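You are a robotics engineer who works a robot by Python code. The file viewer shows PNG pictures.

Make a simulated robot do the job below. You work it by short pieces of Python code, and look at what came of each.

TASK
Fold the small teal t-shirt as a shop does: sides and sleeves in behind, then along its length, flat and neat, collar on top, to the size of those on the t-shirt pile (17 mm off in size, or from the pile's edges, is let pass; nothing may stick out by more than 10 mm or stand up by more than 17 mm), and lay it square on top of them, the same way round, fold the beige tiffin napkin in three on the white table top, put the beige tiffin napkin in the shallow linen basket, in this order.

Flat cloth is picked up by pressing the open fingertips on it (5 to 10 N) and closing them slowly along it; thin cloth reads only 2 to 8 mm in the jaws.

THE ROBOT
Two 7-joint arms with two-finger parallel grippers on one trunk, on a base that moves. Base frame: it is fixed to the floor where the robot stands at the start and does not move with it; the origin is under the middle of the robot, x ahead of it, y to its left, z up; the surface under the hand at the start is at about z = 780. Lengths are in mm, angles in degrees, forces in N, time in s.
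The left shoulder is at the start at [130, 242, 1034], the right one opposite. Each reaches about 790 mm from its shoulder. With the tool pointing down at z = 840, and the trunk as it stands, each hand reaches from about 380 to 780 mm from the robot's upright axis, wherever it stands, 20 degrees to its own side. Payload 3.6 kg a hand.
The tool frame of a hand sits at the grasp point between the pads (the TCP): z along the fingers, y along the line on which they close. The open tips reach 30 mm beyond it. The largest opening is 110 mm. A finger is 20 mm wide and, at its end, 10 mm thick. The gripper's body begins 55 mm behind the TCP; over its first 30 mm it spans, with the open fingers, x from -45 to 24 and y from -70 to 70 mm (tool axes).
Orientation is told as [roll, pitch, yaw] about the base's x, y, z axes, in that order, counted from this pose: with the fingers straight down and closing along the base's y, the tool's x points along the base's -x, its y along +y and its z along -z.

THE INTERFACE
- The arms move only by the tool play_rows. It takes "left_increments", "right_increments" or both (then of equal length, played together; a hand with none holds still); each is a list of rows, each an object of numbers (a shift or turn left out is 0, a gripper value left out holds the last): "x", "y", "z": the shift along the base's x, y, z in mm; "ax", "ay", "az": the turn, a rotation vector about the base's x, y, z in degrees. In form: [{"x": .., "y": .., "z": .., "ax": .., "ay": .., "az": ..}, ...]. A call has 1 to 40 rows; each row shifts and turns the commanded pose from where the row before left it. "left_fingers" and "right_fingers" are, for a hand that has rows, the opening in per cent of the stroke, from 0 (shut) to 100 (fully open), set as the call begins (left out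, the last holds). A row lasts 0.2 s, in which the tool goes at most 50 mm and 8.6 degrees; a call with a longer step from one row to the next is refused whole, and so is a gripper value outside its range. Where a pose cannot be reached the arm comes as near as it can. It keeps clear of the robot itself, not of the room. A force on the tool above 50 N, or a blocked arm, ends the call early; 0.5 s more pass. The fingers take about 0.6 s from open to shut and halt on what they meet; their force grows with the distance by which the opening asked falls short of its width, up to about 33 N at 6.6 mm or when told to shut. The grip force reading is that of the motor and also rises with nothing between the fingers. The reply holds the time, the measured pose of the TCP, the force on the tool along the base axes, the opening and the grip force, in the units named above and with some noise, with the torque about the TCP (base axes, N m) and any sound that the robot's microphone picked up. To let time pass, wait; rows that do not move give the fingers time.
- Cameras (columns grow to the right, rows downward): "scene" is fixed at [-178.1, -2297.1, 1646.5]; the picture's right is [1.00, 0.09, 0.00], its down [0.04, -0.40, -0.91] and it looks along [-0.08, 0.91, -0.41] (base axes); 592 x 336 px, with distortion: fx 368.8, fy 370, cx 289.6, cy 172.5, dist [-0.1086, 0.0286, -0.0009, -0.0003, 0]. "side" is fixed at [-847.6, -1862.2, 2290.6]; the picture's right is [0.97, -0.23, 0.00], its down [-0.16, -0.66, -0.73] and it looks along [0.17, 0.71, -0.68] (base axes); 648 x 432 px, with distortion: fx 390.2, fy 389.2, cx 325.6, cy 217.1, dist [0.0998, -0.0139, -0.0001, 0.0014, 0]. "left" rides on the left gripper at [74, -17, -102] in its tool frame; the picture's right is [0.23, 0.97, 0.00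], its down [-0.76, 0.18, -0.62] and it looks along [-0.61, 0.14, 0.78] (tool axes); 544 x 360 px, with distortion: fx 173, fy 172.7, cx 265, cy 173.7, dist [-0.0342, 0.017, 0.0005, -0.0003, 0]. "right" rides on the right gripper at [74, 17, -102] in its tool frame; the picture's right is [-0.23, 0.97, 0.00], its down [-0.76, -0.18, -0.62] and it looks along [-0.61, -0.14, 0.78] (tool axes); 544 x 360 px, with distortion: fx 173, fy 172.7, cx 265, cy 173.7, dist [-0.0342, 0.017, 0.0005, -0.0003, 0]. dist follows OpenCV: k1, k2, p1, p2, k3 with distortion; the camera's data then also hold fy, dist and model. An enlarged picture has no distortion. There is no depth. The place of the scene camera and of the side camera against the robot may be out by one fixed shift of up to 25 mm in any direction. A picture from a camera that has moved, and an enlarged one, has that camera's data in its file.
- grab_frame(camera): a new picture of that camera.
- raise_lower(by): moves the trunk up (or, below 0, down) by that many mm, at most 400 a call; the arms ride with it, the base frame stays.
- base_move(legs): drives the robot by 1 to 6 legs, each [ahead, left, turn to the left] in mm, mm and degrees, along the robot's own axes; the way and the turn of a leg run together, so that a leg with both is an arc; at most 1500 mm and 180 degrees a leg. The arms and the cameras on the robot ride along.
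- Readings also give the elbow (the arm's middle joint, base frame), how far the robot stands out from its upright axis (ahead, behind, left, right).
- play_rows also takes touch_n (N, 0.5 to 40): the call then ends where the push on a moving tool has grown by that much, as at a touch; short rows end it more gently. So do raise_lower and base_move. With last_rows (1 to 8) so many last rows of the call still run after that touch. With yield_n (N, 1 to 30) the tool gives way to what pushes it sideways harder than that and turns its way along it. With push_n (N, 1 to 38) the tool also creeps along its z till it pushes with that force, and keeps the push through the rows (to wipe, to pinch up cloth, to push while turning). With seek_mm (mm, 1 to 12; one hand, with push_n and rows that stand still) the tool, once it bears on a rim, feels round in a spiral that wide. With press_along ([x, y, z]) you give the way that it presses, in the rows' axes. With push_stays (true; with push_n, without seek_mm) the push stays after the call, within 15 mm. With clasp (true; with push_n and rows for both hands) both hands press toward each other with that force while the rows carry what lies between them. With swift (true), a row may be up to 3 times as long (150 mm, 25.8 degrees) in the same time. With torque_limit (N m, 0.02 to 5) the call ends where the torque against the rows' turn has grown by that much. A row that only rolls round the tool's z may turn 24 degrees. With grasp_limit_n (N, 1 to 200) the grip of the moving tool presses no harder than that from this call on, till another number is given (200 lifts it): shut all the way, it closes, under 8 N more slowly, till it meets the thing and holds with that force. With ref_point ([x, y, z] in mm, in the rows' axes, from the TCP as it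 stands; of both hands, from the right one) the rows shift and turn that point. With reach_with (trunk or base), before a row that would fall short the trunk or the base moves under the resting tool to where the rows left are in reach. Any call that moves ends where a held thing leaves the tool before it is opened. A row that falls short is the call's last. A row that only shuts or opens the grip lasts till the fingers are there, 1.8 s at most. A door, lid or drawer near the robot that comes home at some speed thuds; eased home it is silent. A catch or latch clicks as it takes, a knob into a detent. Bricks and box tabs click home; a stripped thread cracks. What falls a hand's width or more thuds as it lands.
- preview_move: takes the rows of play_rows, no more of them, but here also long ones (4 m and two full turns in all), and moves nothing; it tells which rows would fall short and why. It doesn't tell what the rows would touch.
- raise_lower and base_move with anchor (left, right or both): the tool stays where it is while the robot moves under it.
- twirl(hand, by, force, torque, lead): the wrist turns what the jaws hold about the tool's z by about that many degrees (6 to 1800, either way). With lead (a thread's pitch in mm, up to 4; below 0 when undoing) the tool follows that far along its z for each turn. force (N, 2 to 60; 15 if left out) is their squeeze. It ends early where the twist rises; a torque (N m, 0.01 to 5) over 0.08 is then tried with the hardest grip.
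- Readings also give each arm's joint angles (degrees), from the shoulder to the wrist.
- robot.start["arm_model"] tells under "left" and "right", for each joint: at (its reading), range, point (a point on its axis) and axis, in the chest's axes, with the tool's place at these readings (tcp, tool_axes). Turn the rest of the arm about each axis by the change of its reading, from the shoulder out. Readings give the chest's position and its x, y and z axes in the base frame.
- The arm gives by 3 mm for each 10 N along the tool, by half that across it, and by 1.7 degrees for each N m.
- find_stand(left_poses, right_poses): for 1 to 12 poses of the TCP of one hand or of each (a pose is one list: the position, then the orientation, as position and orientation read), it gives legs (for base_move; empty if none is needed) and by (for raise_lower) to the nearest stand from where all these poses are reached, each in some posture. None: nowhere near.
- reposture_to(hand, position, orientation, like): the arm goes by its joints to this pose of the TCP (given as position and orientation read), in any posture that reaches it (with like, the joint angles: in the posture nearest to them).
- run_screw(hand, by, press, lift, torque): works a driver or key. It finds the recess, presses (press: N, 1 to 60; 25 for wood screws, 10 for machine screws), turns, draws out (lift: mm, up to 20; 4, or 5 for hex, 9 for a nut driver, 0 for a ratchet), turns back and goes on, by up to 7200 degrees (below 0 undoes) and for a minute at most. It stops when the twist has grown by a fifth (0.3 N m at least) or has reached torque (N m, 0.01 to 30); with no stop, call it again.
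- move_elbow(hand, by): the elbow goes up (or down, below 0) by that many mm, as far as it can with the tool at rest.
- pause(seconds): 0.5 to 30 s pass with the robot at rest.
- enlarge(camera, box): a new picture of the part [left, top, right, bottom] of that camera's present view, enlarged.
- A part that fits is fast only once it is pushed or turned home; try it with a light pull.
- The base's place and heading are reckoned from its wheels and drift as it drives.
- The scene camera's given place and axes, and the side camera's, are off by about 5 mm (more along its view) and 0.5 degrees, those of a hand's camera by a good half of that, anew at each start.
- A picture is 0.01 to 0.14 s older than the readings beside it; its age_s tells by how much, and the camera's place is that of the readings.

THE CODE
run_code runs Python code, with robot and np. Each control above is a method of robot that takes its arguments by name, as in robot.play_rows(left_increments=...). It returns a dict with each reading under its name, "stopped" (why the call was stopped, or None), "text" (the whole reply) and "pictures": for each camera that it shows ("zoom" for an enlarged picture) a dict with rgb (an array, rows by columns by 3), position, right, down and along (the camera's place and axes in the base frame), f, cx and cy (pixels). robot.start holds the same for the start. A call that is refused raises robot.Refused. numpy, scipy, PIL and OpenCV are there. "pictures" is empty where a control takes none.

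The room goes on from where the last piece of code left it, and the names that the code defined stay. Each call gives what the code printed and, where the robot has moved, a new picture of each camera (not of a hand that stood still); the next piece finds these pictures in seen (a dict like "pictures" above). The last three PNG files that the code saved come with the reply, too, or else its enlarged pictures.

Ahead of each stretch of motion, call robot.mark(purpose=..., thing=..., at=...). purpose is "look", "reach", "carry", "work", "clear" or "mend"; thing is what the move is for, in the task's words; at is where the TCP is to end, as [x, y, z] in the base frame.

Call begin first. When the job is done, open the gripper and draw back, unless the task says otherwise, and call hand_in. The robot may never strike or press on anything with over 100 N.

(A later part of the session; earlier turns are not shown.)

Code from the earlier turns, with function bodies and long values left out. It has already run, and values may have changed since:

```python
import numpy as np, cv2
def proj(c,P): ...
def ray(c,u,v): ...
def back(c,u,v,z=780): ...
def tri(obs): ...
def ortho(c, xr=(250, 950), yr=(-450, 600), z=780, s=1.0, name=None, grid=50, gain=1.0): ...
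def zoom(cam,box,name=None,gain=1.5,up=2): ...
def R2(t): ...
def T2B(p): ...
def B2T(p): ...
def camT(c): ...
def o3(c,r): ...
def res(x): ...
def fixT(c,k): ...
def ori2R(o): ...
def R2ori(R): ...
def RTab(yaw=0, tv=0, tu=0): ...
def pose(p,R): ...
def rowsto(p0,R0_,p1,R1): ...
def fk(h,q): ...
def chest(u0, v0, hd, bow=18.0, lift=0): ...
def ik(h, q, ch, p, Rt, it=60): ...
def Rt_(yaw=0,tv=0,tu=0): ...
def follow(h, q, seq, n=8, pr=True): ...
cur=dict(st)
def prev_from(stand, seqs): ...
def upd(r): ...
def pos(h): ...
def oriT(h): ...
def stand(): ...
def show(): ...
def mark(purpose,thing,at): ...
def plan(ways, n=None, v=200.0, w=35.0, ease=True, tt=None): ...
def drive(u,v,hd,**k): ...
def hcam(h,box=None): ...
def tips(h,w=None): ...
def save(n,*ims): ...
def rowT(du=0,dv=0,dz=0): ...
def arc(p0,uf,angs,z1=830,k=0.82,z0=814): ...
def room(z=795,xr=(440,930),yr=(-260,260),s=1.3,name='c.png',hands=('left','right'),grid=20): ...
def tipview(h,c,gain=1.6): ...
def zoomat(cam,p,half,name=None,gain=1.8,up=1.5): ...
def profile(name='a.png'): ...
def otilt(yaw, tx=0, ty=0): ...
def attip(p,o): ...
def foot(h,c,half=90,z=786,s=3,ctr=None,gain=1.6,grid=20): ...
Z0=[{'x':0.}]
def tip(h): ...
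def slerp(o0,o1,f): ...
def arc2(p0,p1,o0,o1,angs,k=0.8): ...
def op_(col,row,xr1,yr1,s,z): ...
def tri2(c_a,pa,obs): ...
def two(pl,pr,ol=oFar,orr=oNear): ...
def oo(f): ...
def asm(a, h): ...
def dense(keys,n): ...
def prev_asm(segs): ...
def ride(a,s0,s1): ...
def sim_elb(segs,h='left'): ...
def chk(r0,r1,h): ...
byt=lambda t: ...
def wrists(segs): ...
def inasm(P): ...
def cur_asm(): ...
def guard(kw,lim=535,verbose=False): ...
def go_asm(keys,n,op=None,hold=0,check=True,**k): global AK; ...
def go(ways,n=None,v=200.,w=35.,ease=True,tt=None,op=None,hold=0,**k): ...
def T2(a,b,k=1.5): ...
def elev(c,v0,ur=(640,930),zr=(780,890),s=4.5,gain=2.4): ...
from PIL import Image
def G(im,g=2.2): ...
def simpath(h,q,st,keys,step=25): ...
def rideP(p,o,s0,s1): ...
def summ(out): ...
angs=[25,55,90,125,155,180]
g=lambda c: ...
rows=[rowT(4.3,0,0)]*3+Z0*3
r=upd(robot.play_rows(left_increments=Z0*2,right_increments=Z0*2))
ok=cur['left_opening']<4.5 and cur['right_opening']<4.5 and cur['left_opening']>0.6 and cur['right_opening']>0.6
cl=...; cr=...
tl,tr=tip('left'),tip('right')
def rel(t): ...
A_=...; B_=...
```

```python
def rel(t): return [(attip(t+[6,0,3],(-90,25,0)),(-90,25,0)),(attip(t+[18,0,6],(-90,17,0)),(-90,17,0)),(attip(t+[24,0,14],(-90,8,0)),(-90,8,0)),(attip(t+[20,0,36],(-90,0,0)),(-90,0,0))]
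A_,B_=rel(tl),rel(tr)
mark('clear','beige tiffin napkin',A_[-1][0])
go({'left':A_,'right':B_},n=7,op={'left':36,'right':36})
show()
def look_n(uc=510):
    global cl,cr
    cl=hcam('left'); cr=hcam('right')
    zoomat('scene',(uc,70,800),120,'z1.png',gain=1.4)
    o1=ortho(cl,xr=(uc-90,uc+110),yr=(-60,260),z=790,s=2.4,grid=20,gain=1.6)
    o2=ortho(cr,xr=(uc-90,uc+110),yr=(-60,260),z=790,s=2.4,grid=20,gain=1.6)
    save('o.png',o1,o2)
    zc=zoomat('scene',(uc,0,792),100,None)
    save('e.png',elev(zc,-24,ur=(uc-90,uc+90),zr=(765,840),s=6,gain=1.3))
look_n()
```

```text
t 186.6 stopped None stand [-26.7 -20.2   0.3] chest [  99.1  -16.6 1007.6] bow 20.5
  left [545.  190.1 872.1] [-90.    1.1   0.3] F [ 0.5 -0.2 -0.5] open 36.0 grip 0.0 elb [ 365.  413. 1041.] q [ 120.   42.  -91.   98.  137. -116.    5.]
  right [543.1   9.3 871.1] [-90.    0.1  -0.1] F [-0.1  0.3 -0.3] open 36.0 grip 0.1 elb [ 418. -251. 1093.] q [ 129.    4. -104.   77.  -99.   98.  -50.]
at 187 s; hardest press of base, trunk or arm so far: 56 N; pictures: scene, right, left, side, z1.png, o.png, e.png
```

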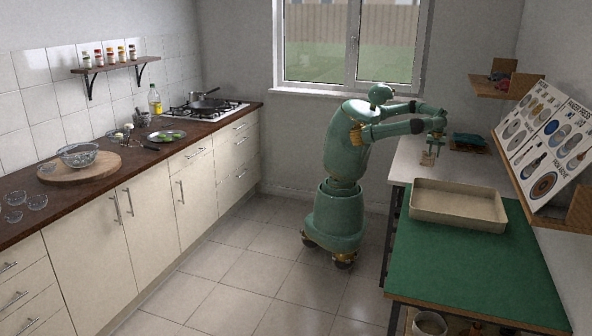

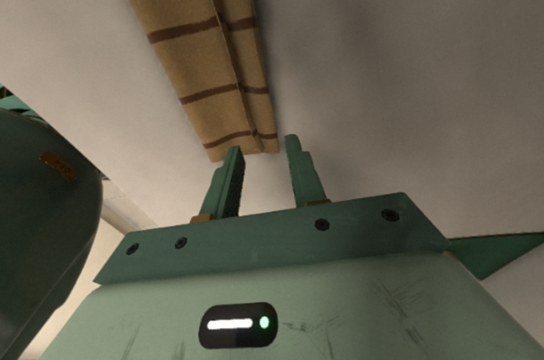

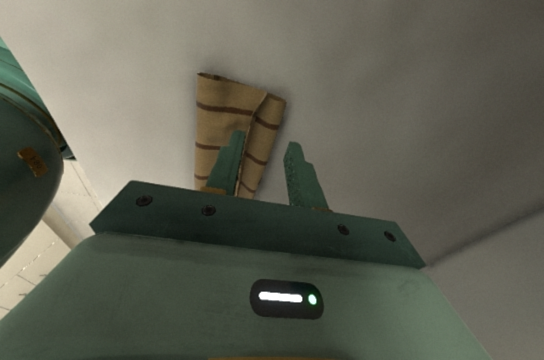

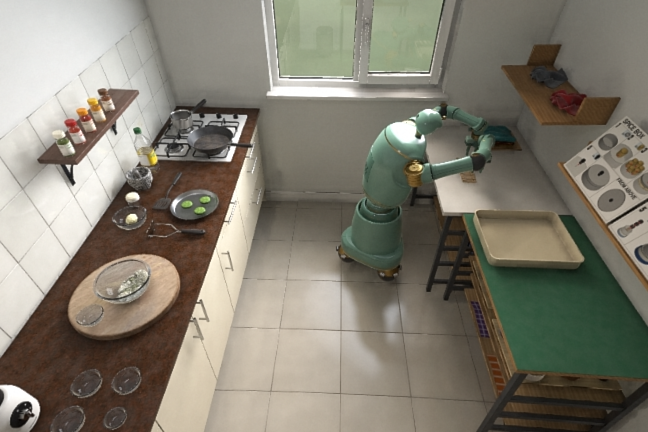

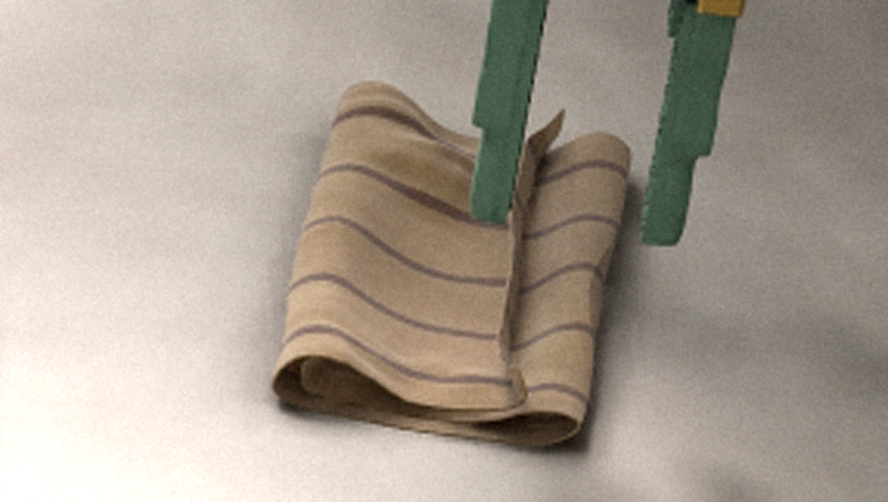

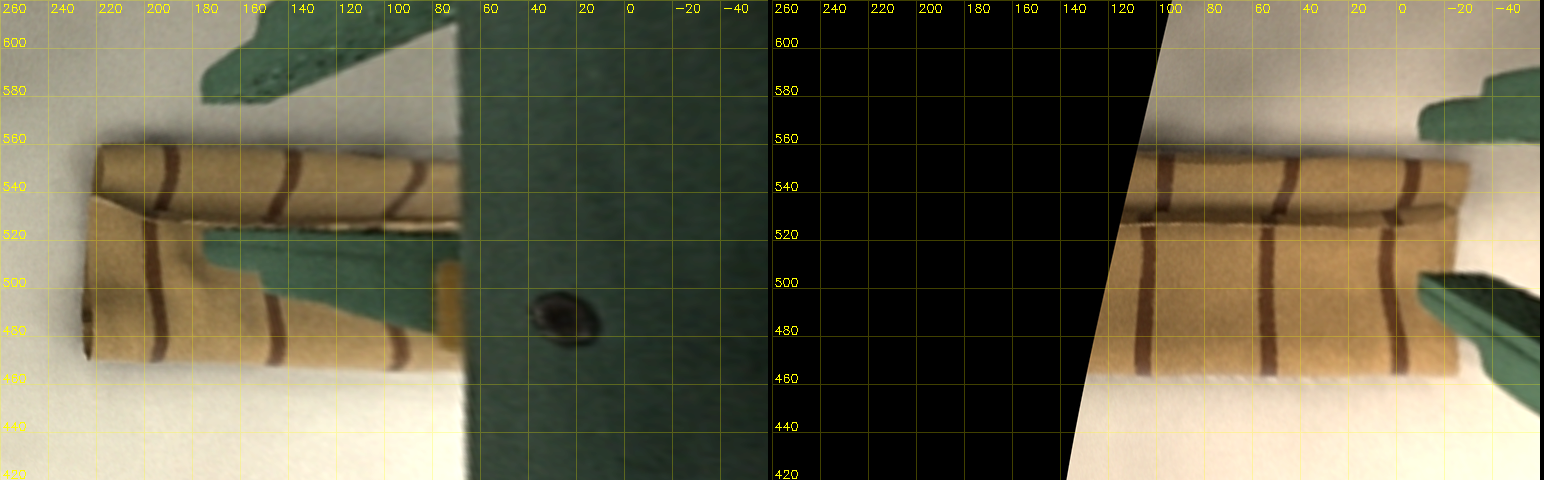

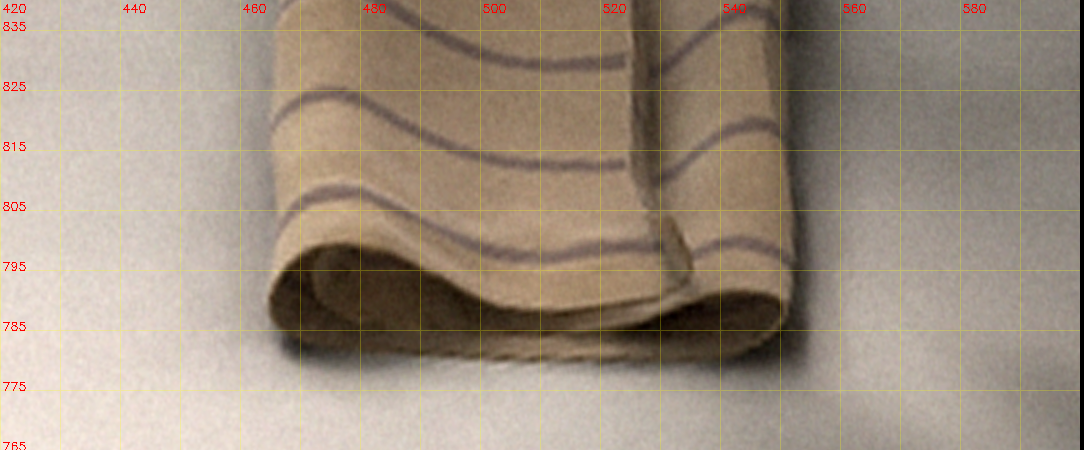

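```python
mark('work','beige tiffin napkin',(562,190,818))
go({'left':[((539,190,848),(-90,0,0)),((538,190,831),(-90,0,0)),((550,190,829.5),(-90,0,0)),((560,190,828),(-90,0,0)),((561,190,822),(-90,0,0))],
    'right':[((538,8,848),(-90,0,0)),((537,8,831.5),(-90,0,0)),((549,8,830),(-90,0,0)),((560,8,828.5),(-90,0,0)),((561,8,822.5),(-90,0,0))]},n=10)
show()
look_n()
```

```text
t 189.1 stopped None stand [-26.7 -20.2   0.3] chest [  98.7  -16.6 1007.8] bow 20.5
  left [560.4 191.  822.1] [-90.   -0.3  -0.1] F [ 0.3 -0.  -0.2] open 36.0 grip 0.0 elb [ 369.  409. 1008.] q [ 112.   41.  -90.   96.  127. -110.    0.]
  right [560.5   7.7 823.5] [-90.   -0.1  -0. ] F [-0.2 -0.2  1.4] open 36.3 grip 0.2 elb [ 425. -244. 1062.] q [ 123.    3. -107.   74. -101.   94.  -51.]
at 189 s; hardest press of base, trunk or arm so far: 56 N; pictures: scene, right, left, side, z1.png, o.png, e.png
```

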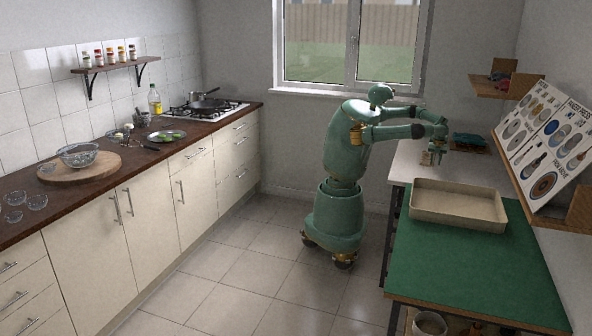

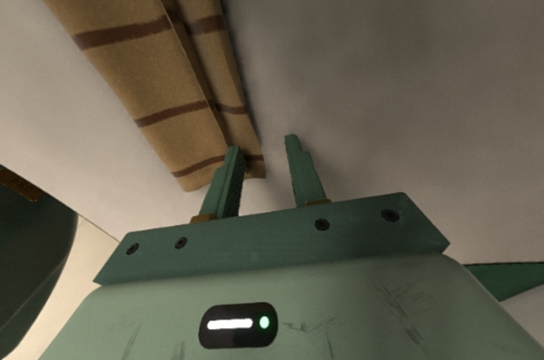

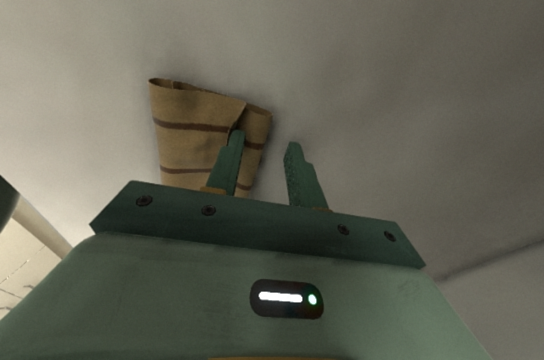

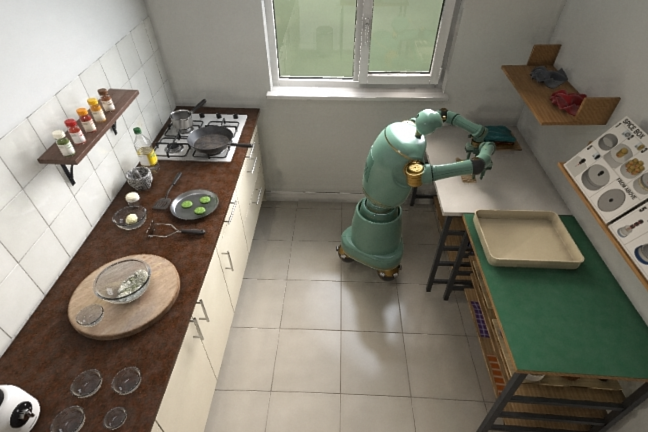

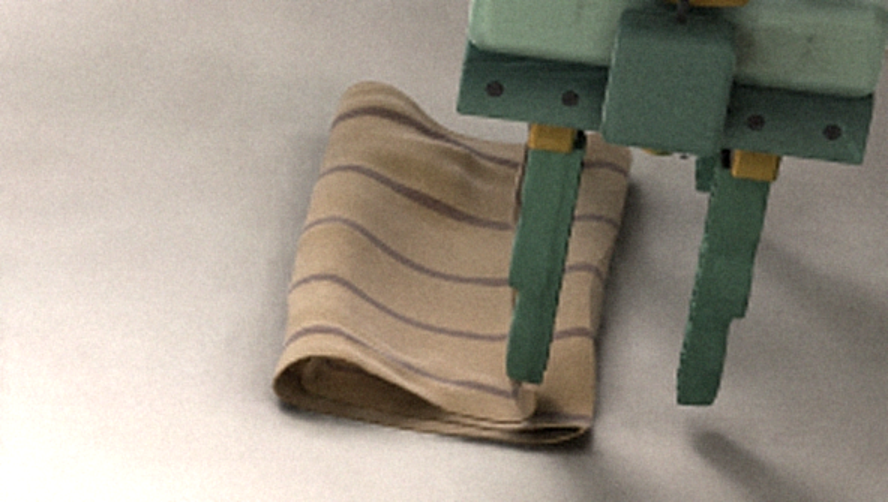

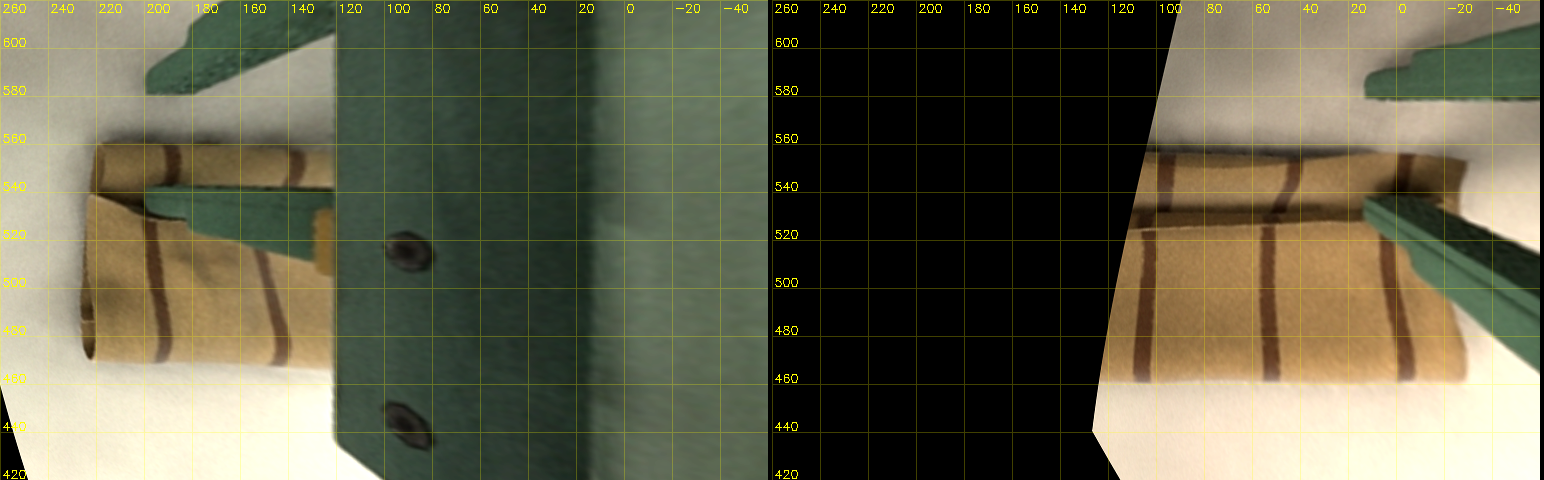

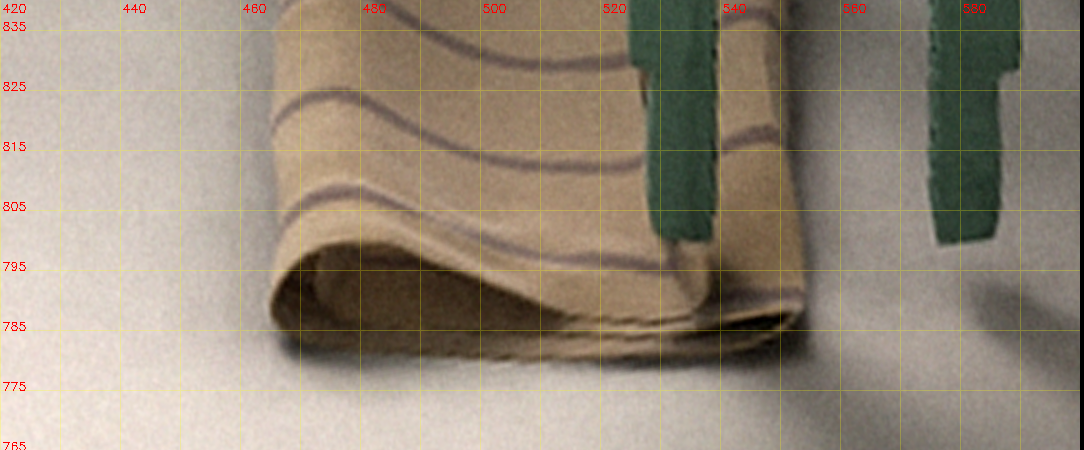

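```python
cl=hcam('left',[190,80,290,170]); cr=hcam('right',[190,105,290,195])
g2=lambda c:np.clip(np.array(Image.fromarray(c['rgb']).resize((816,540)))*1.5,0,255).astype(np.uint8)
print(cl['rgb'].shape)
save('h.png',g2(cl),g2(cr))
zoomat('scene',(530,0,790),45,'z1.png',gain=1.5)
print(tips('left'),tips('right'))
```

```text
(358, 544, 3)
[array([[542.5, 180.9, 792. ],
       [542.5, 200.9, 792. ],
       [532.5, 200.9, 791.9],
       [532.5, 180.9, 792. ]]), array([[578.5, 180.9, 792.2],
       [578.5, 200.9, 792.2],
       [588.5, 200.9, 792.2],
       [588.5, 180.9, 792.3]])] [array([[542.4,  -2.3, 793.5],
       [542.4,  17.7, 793.5],
       [532.4,  17.7, 793.5],
       [532.4,  -2.3, 793.5]]), array([[578.7,  -2.3, 793.5],
       [578.7,  17.7, 793.5],
       [588.7,  17.7, 793.5],
       [588.7,  -2.3, 793.5]])]
at 189 s; hardest press of base, trunk or arm so far: 56 N; pictures: h.png, z1.png
```

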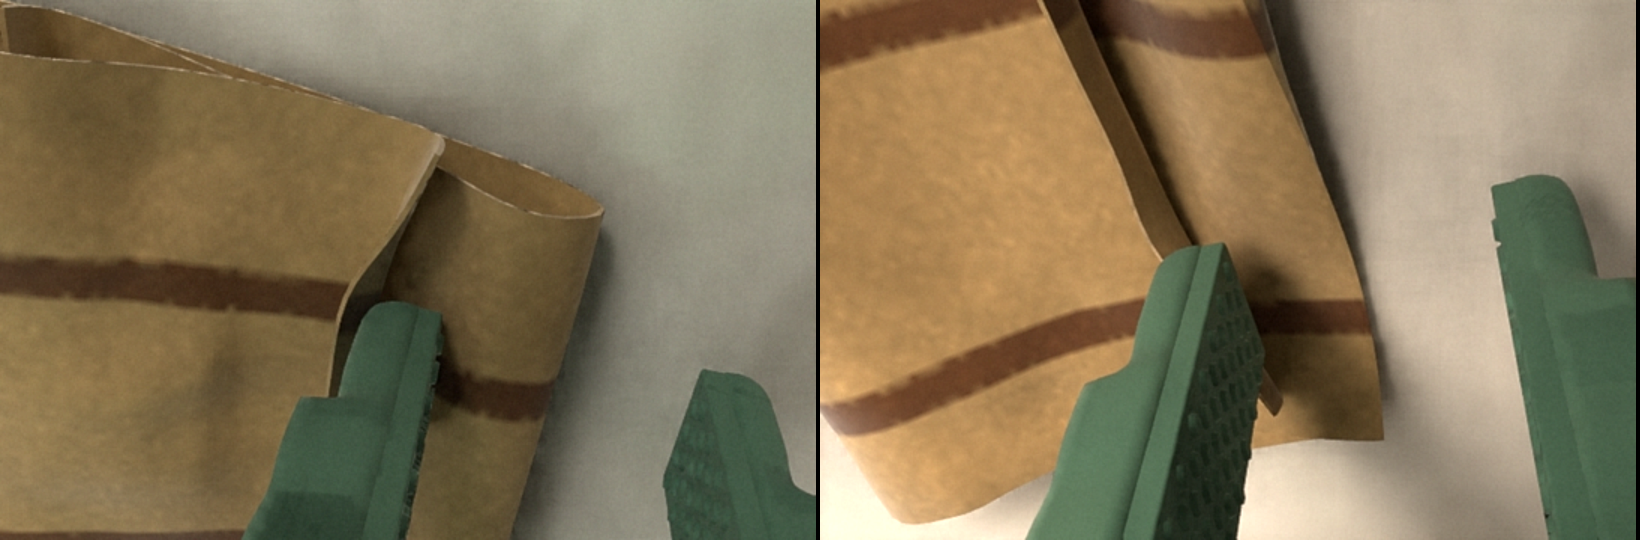

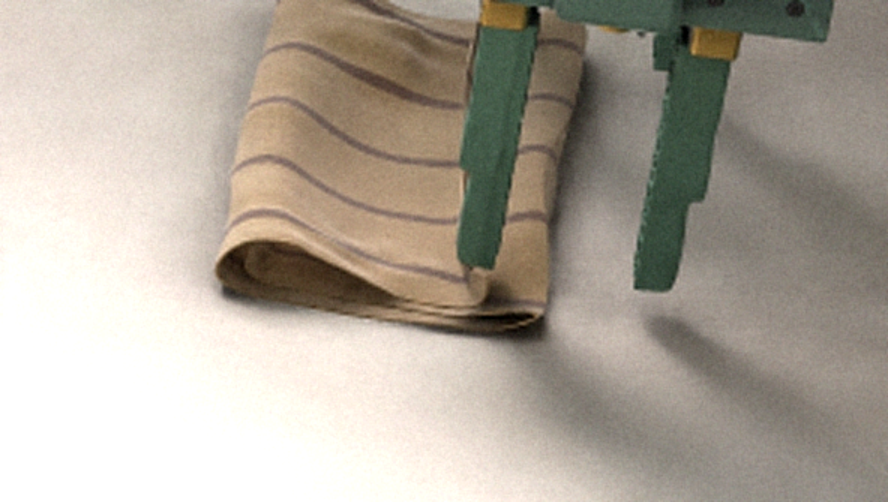

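```python
mark('mend','beige tiffin napkin',(559,191,817))
go({'left':[((559,191,835),(-90,0,0)),((540,191,835),(-90,0,0)),((538,191,824),(-90,0,0)),((548,191,822.5),(-90,0,0)),((558,191,822),(-90,0,0))],
    'right':[((559,8,836),(-90,0,0)),((540,8,836),(-90,0,0)),((538,8,825),(-90,0,0)),((548,8,823.5),(-90,0,0)),((559,8,823),(-90,0,0))]},n=10)
show()
cl=hcam('left',[190,80,290,170]); cr=hcam('right',[190,105,290,195])
save('h.png',g2(cl),g2(cr))
zoomat('scene',(515,60,795),100,'z1.png',gain=1.5)
```

```text
t 191.4 stopped None stand [-26.7 -20.2   0.3] chest [  99.1  -16.7 1007.6] bow 20.5
  left [558.6 190.9 822.3] [-90.    0.2  -0.4] F [ 0.4 -0.3 -0.3] open 36.0 grip 0.1 elb [ 368.  410. 1008.] q [ 112.   41.  -90.   96.  127. -110.    0.]
  right [559.6   8.  822.1] [-90.   -0.1  -0. ] F [ 0.3 -0.  -0.2] open 36.0 grip 0.0 elb [ 425. -244. 1062.] q [ 123.    3. -107.   74. -101.   94.  -50.]
at 191 s; hardest press of base, trunk or arm so far: 56 N; pictures: scene, side, h.png, z1.png
```

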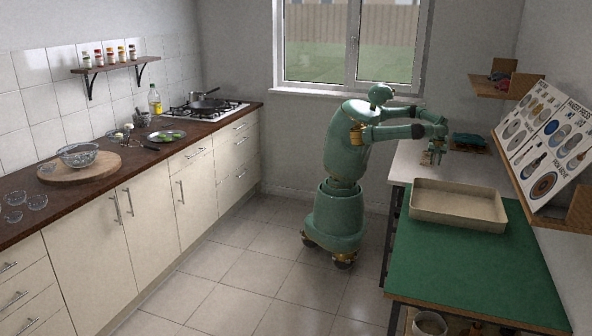

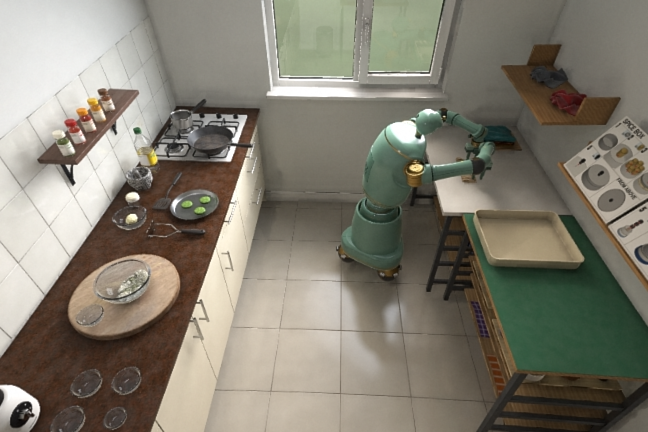

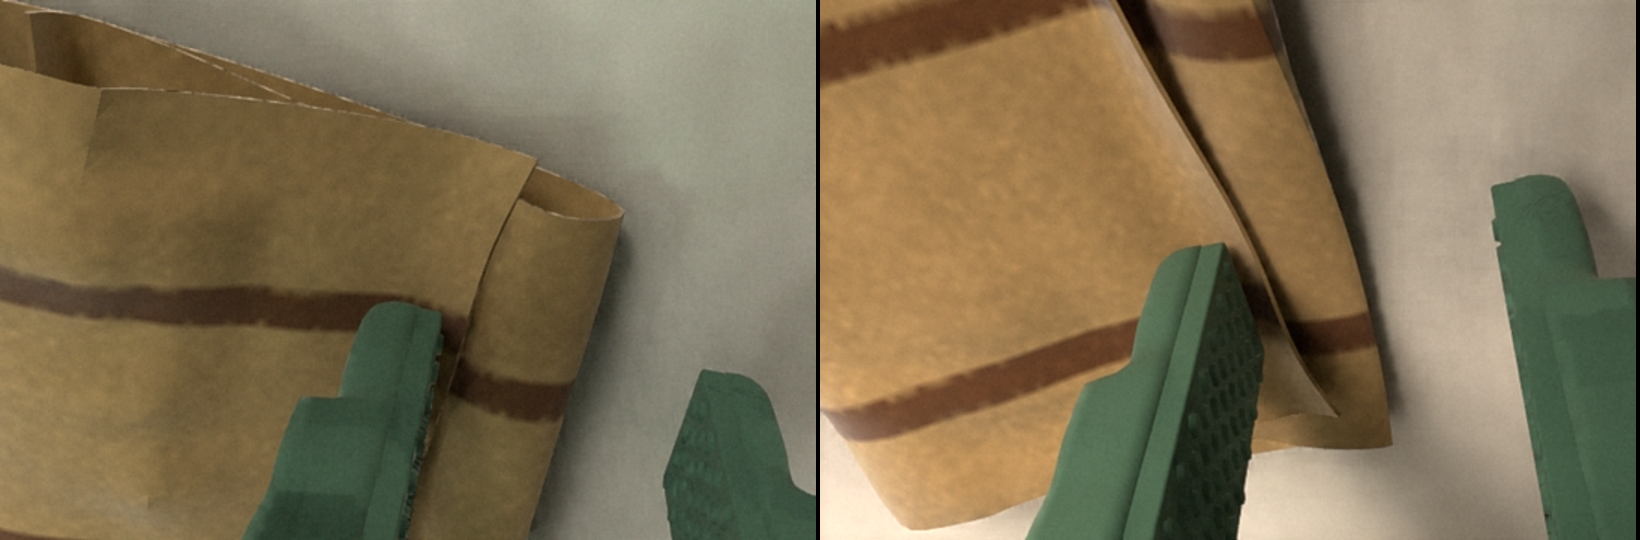

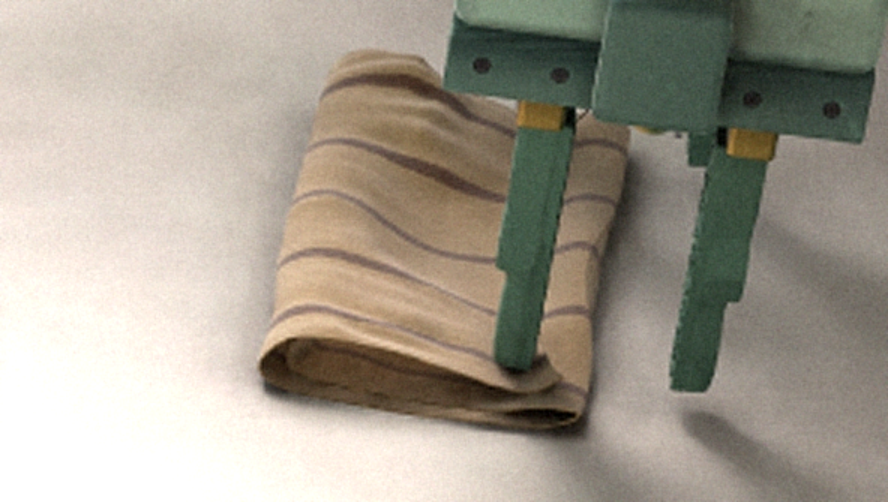

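```python
mark('work','beige tiffin napkin',(562,191,816))
rows=[rowT(3.5,0,-3)]+Z0*7
r=upd(robot.play_rows(left_increments=rows,right_increments=rows,push_n=7)); show()
zoomat('scene',(515,60,795),100,'z2.png',gain=1.5)
mark('clear','beige tiffin napkin',(542,191,862))
go({'left':[((562,191,838),(-90,0,0)),((542,191,862),(-90,0,0))],'right':[((563,8,838),(-90,0,0)),((541,8,862),(-90,0,0))]},n=4)
show()
look_n()
```

```text
t 193.2 stopped None stand [-26.7 -20.2   0.3] chest [  98.1  -16.9 1008. ] bow 20.5
  left [562.3 190.7 813.3] [-90.1   0.3  -0.3] F [0.4 0.6 7.8] open 36.0 grip 0.1 elb [ 370.  408. 1002.] q [ 111.   41.  -90.   95.  126. -110.   -1.]
  right [562.7   8.2 814.9] [-89.9   0.1  -0. ] F [ 0.3 -0.5  6.6] open 36.3 grip 0.1 elb [ 426. -242. 1056.] q [ 122.    2. -107.   72. -101.   93.  -51.]
t 194.5 stopped None stand [-26.7 -20.2   0.3] chest [  99.2  -16.6 1007.6] bow 20.5
  left [541.3 192.1 859.4] [-90.1  -0.2  -0. ] F [ 0.5 -0.2 -0.4] open 36.0 grip 0.0 elb [ 361.  418. 1031.] q [ 118.   43.  -91.  101.  133. -114.    5.]
  right [541.2   7.2 859.5] [-90.   -0.1   0.1] F [0.3 0.2 0. ] open 36.0 grip 0.0 elb [ 419. -254. 1087.] q [ 128.    5. -105.   79. -100.   97.  -49.]
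at 194 s; hardest press of base, trunk or arm so far: 56 N; pictures: scene, right, left, side, z1.png, o.png, e.png
```

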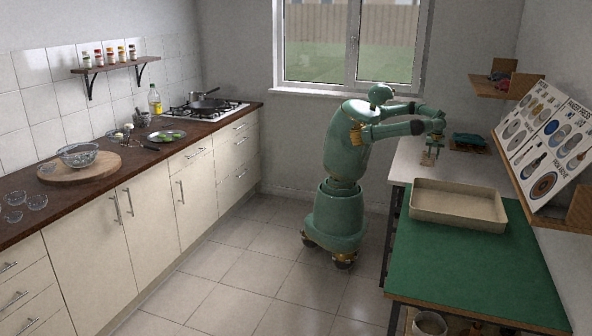

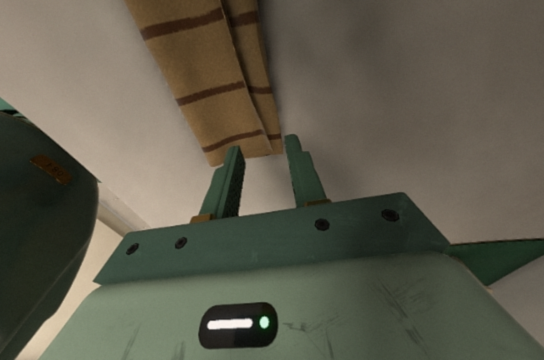

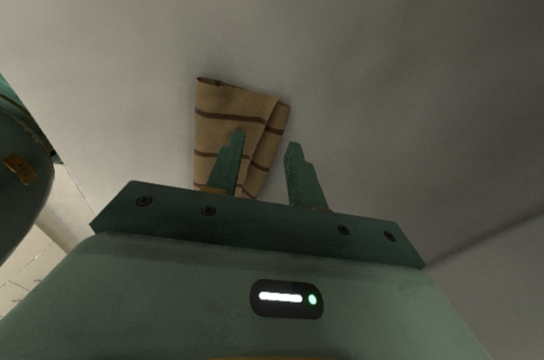

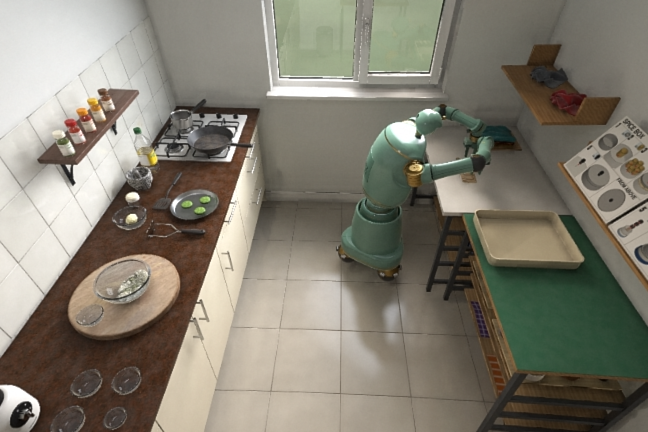

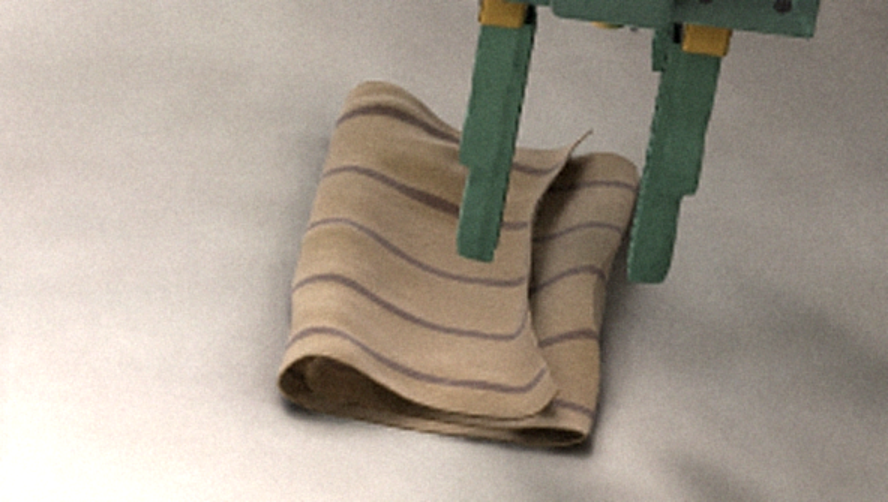

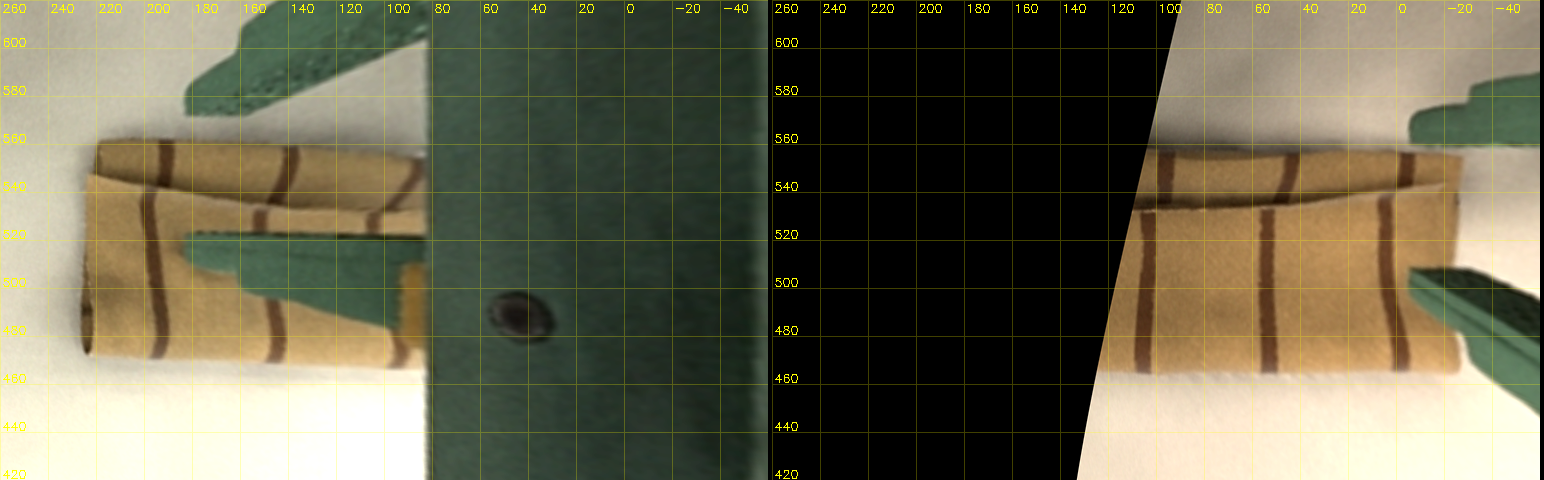

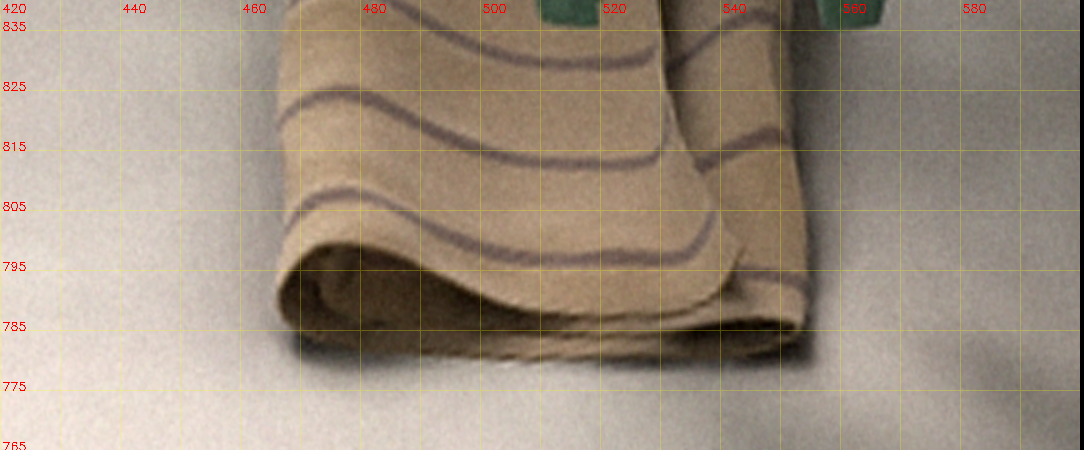

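```python
r=upd(robot.pause(seconds=1.0))
mark('reach','beige tiffin napkin',(481,190,814))
go({'left':[((500,191,852),(-90,0,0)),((481.5,190,836),(-90,0,0)),((481.5,190,819),(-90,0,0))],
    'right':[((498,8,852),(-90,0,0)),((478,10,836),(-90,0,0)),((478,10,820),(-90,0,0))]},n=7,op={'left':28,'right':28})
r=upd(robot.play_rows(left_increments=Z0*5,right_increments=Z0*5,push_n=6)); show()
cl=hcam('left',[190,80,330,190]); cr=hcam('right',[190,100,330,210])
save('h.png',g2(cl),g2(cr))
zoomat('scene',(505,60,795),100,'z1.png',gain=1.5)
```

```text
t 198.4 stopped None stand [-26.7 -20.2   0.3] chest [  98.2  -16.6 1008. ] bow 20.5
  left [481.2 189.6 813.2] [-90.1  -0.4  -0. ] F [0.6 1.  5.7] open 27.9 grip 0.1 elb [ 340.  443. 1009.] q [ 113.   49.  -92.  116.  125. -108.   11.]
  right [478.1  10.4 814.4] [-90.   -0.2   0.1] F [ 0.1 -0.1  6.1] open 27.9 grip 0.0 elb [ 424. -268. 1068.] q [ 124.    7. -105.   95. -104.   91.  -32.]
at 198 s; hardest press of base, trunk or arm so far: 56 N; pictures: scene, right, left, side, h.png, z1.png
```

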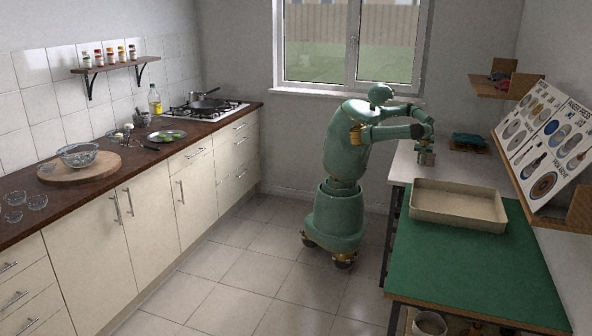

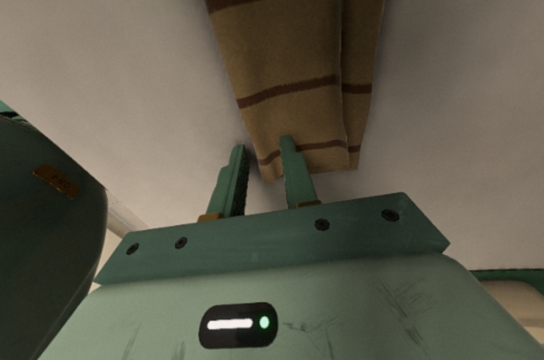

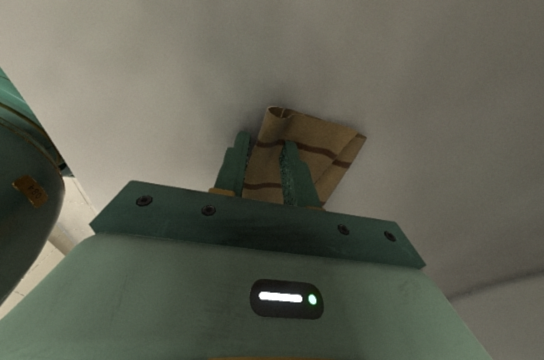

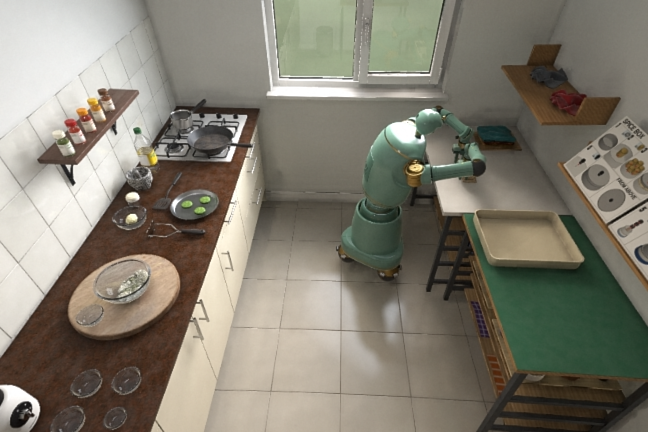

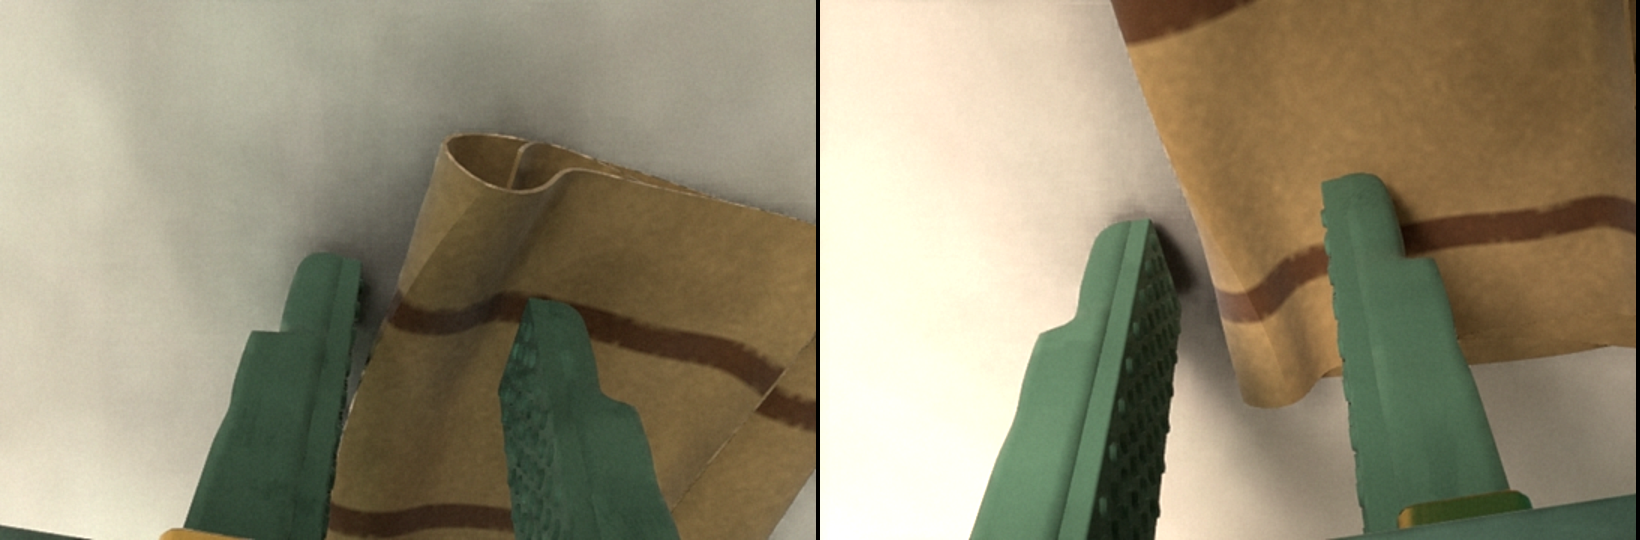

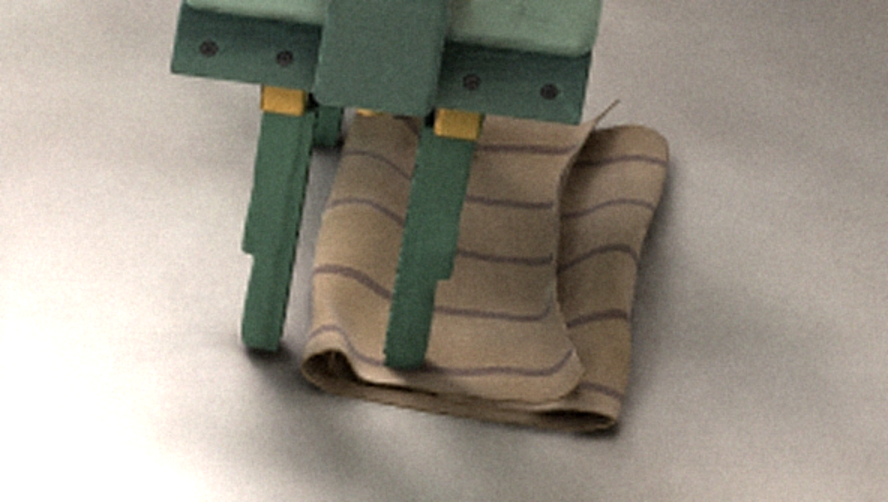

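```python
mark('reach','beige tiffin napkin',(492,190,814))
rows=[rowT(3.5,0,0)]*3+Z0*4
r=upd(robot.play_rows(left_increments=rows,right_increments=rows,left_fingers=0,right_fingers=0,push_n=6,grasp_limit_n=18))
print(r['stopped']); show()
cl=hcam('left',[190,80,330,190]); cr=hcam('right',[190,100,330,210])
save('h.png',g2(cl),g2(cr))
zoomat('scene',(505,60,795),100,'z1.png',gain=1.5)
```

```text
None
t 200.4 stopped None stand [-26.7 -20.2   0.3] chest [  98.2  -16.8 1007.8] bow 20.5
  left [492.3 189.4 814.2] [-90.2  -0.2   0.3] F [ 0.6 -1.1  6.2] open 7.2 grip 20.6 elb [ 346.  438. 1009.] q [ 113.   48.  -92.  114.  126. -108.   10.]
  right [488.2  10.7 815.1] [-90.   0.  -0.] F [-0.1 -0.   6. ] open 2.7 grip 16.7 elb [ 424. -264. 1067.] q [ 124.    7. -105.   92. -104.   91.  -34.]
at 200 s; hardest press of base, trunk or arm so far: 56 N; pictures: scene, right, left, side, h.png, z1.png
```

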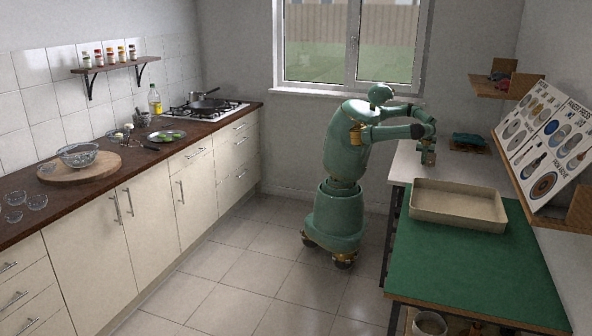

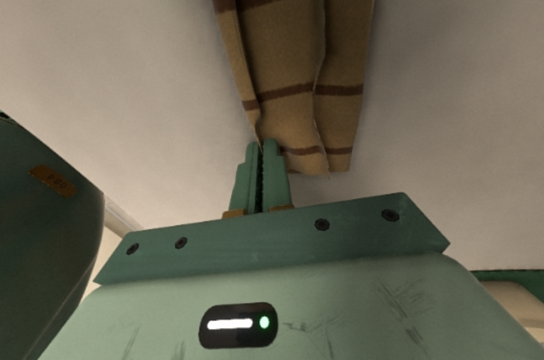

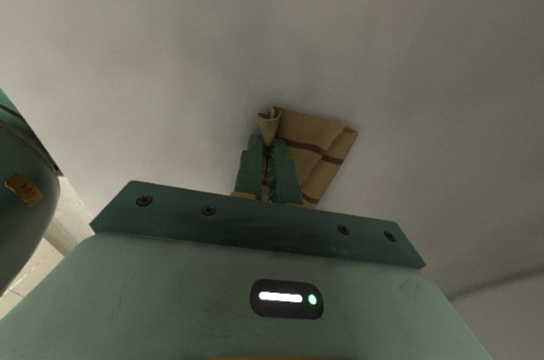

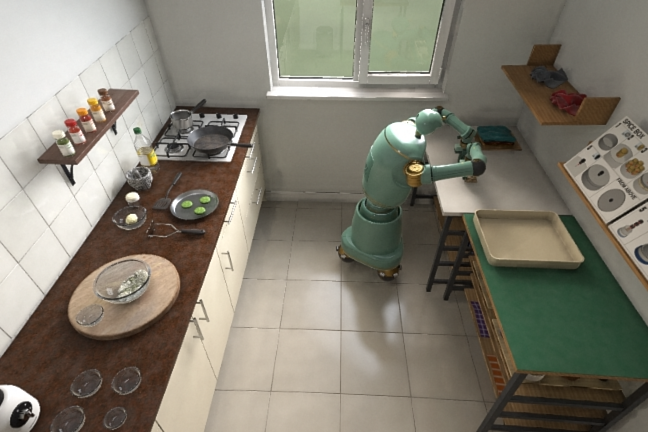

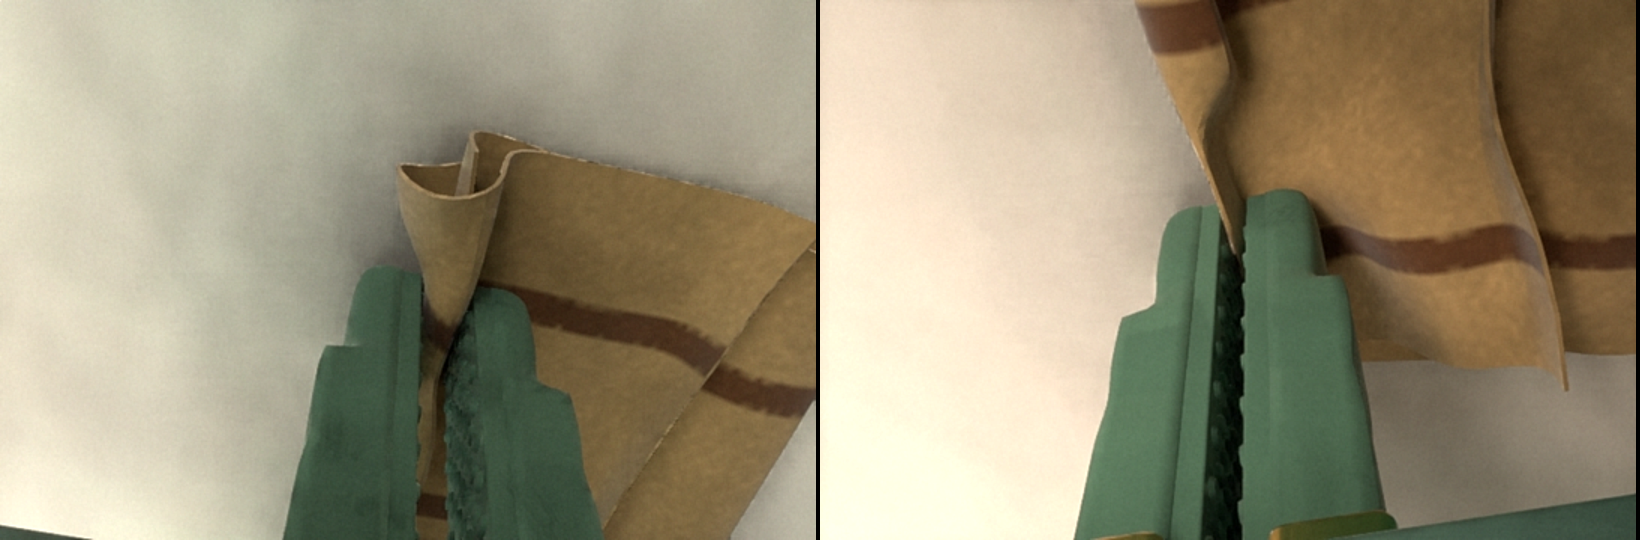

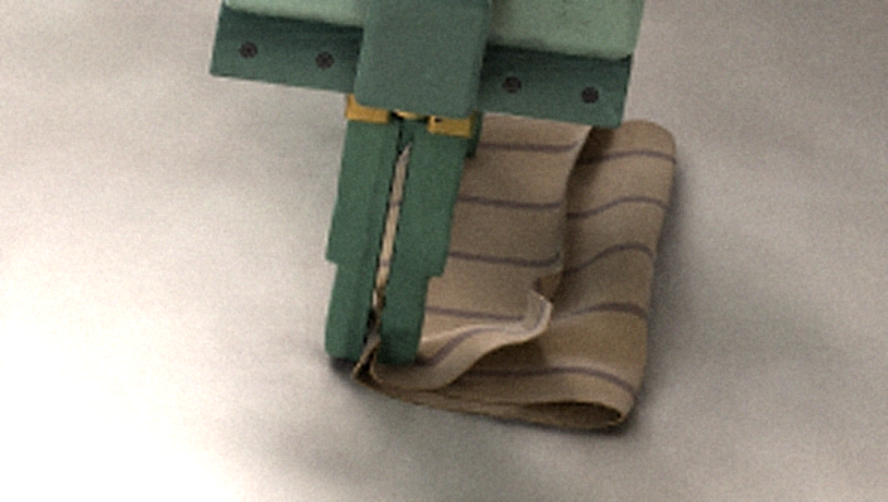

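```python
pl,pr=pos('left'),pos('right')
keys=[(10,0,25),(24,-8,70),(30,-50,125),(30,-115,158)]
mark('carry','beige tiffin napkin',pl+keys[-1])
go({'left':[(pl+np.array(k)+[0,0,2],(-90,0,0)) for k in keys],'right':[(pr+np.array(k)+[0,0,2],(-90,0,0)) for k in keys]},n=11)
show()
cl=hcam('left',[160,40,400,200]); cr=hcam('right',[160,0,400,200])
save('h.png',g2(cl),g2(cr))
zoomat('scene',(520,-20,920),120,'z1.png',gain=1.5)
zoomat('side',(520,-20,920),200,'z2.png',gain=1.3)
```

```text
t 203.2 stopped None stand [-26.7 -20.2   0.3] chest [  99.4  -16.8 1007.7] bow 20.5
  left [522.5  74.6 971. ] [-89.8   0.2  -0.1] F [ 0.4 -1.1 -0.2] open 2.4 grip 16.7 elb [ 388.  328. 1117.] q [ 134.   24.  -92.   91.  152. -119.   18.]
  right [ 518.7 -104.4  971.9] [-90.    0.1  -0. ] F [ 0.6  1.3 -0.5] open 2.7 grip 16.0 elb [ 375. -356. 1154.] q [ 143.   24. -104.   92.  -95.  108.  -59.]
at 203 s; hardest press of base, trunk or arm so far: 56 N; pictures: scene, right, left, side, h.png, z1.png, z2.png
```

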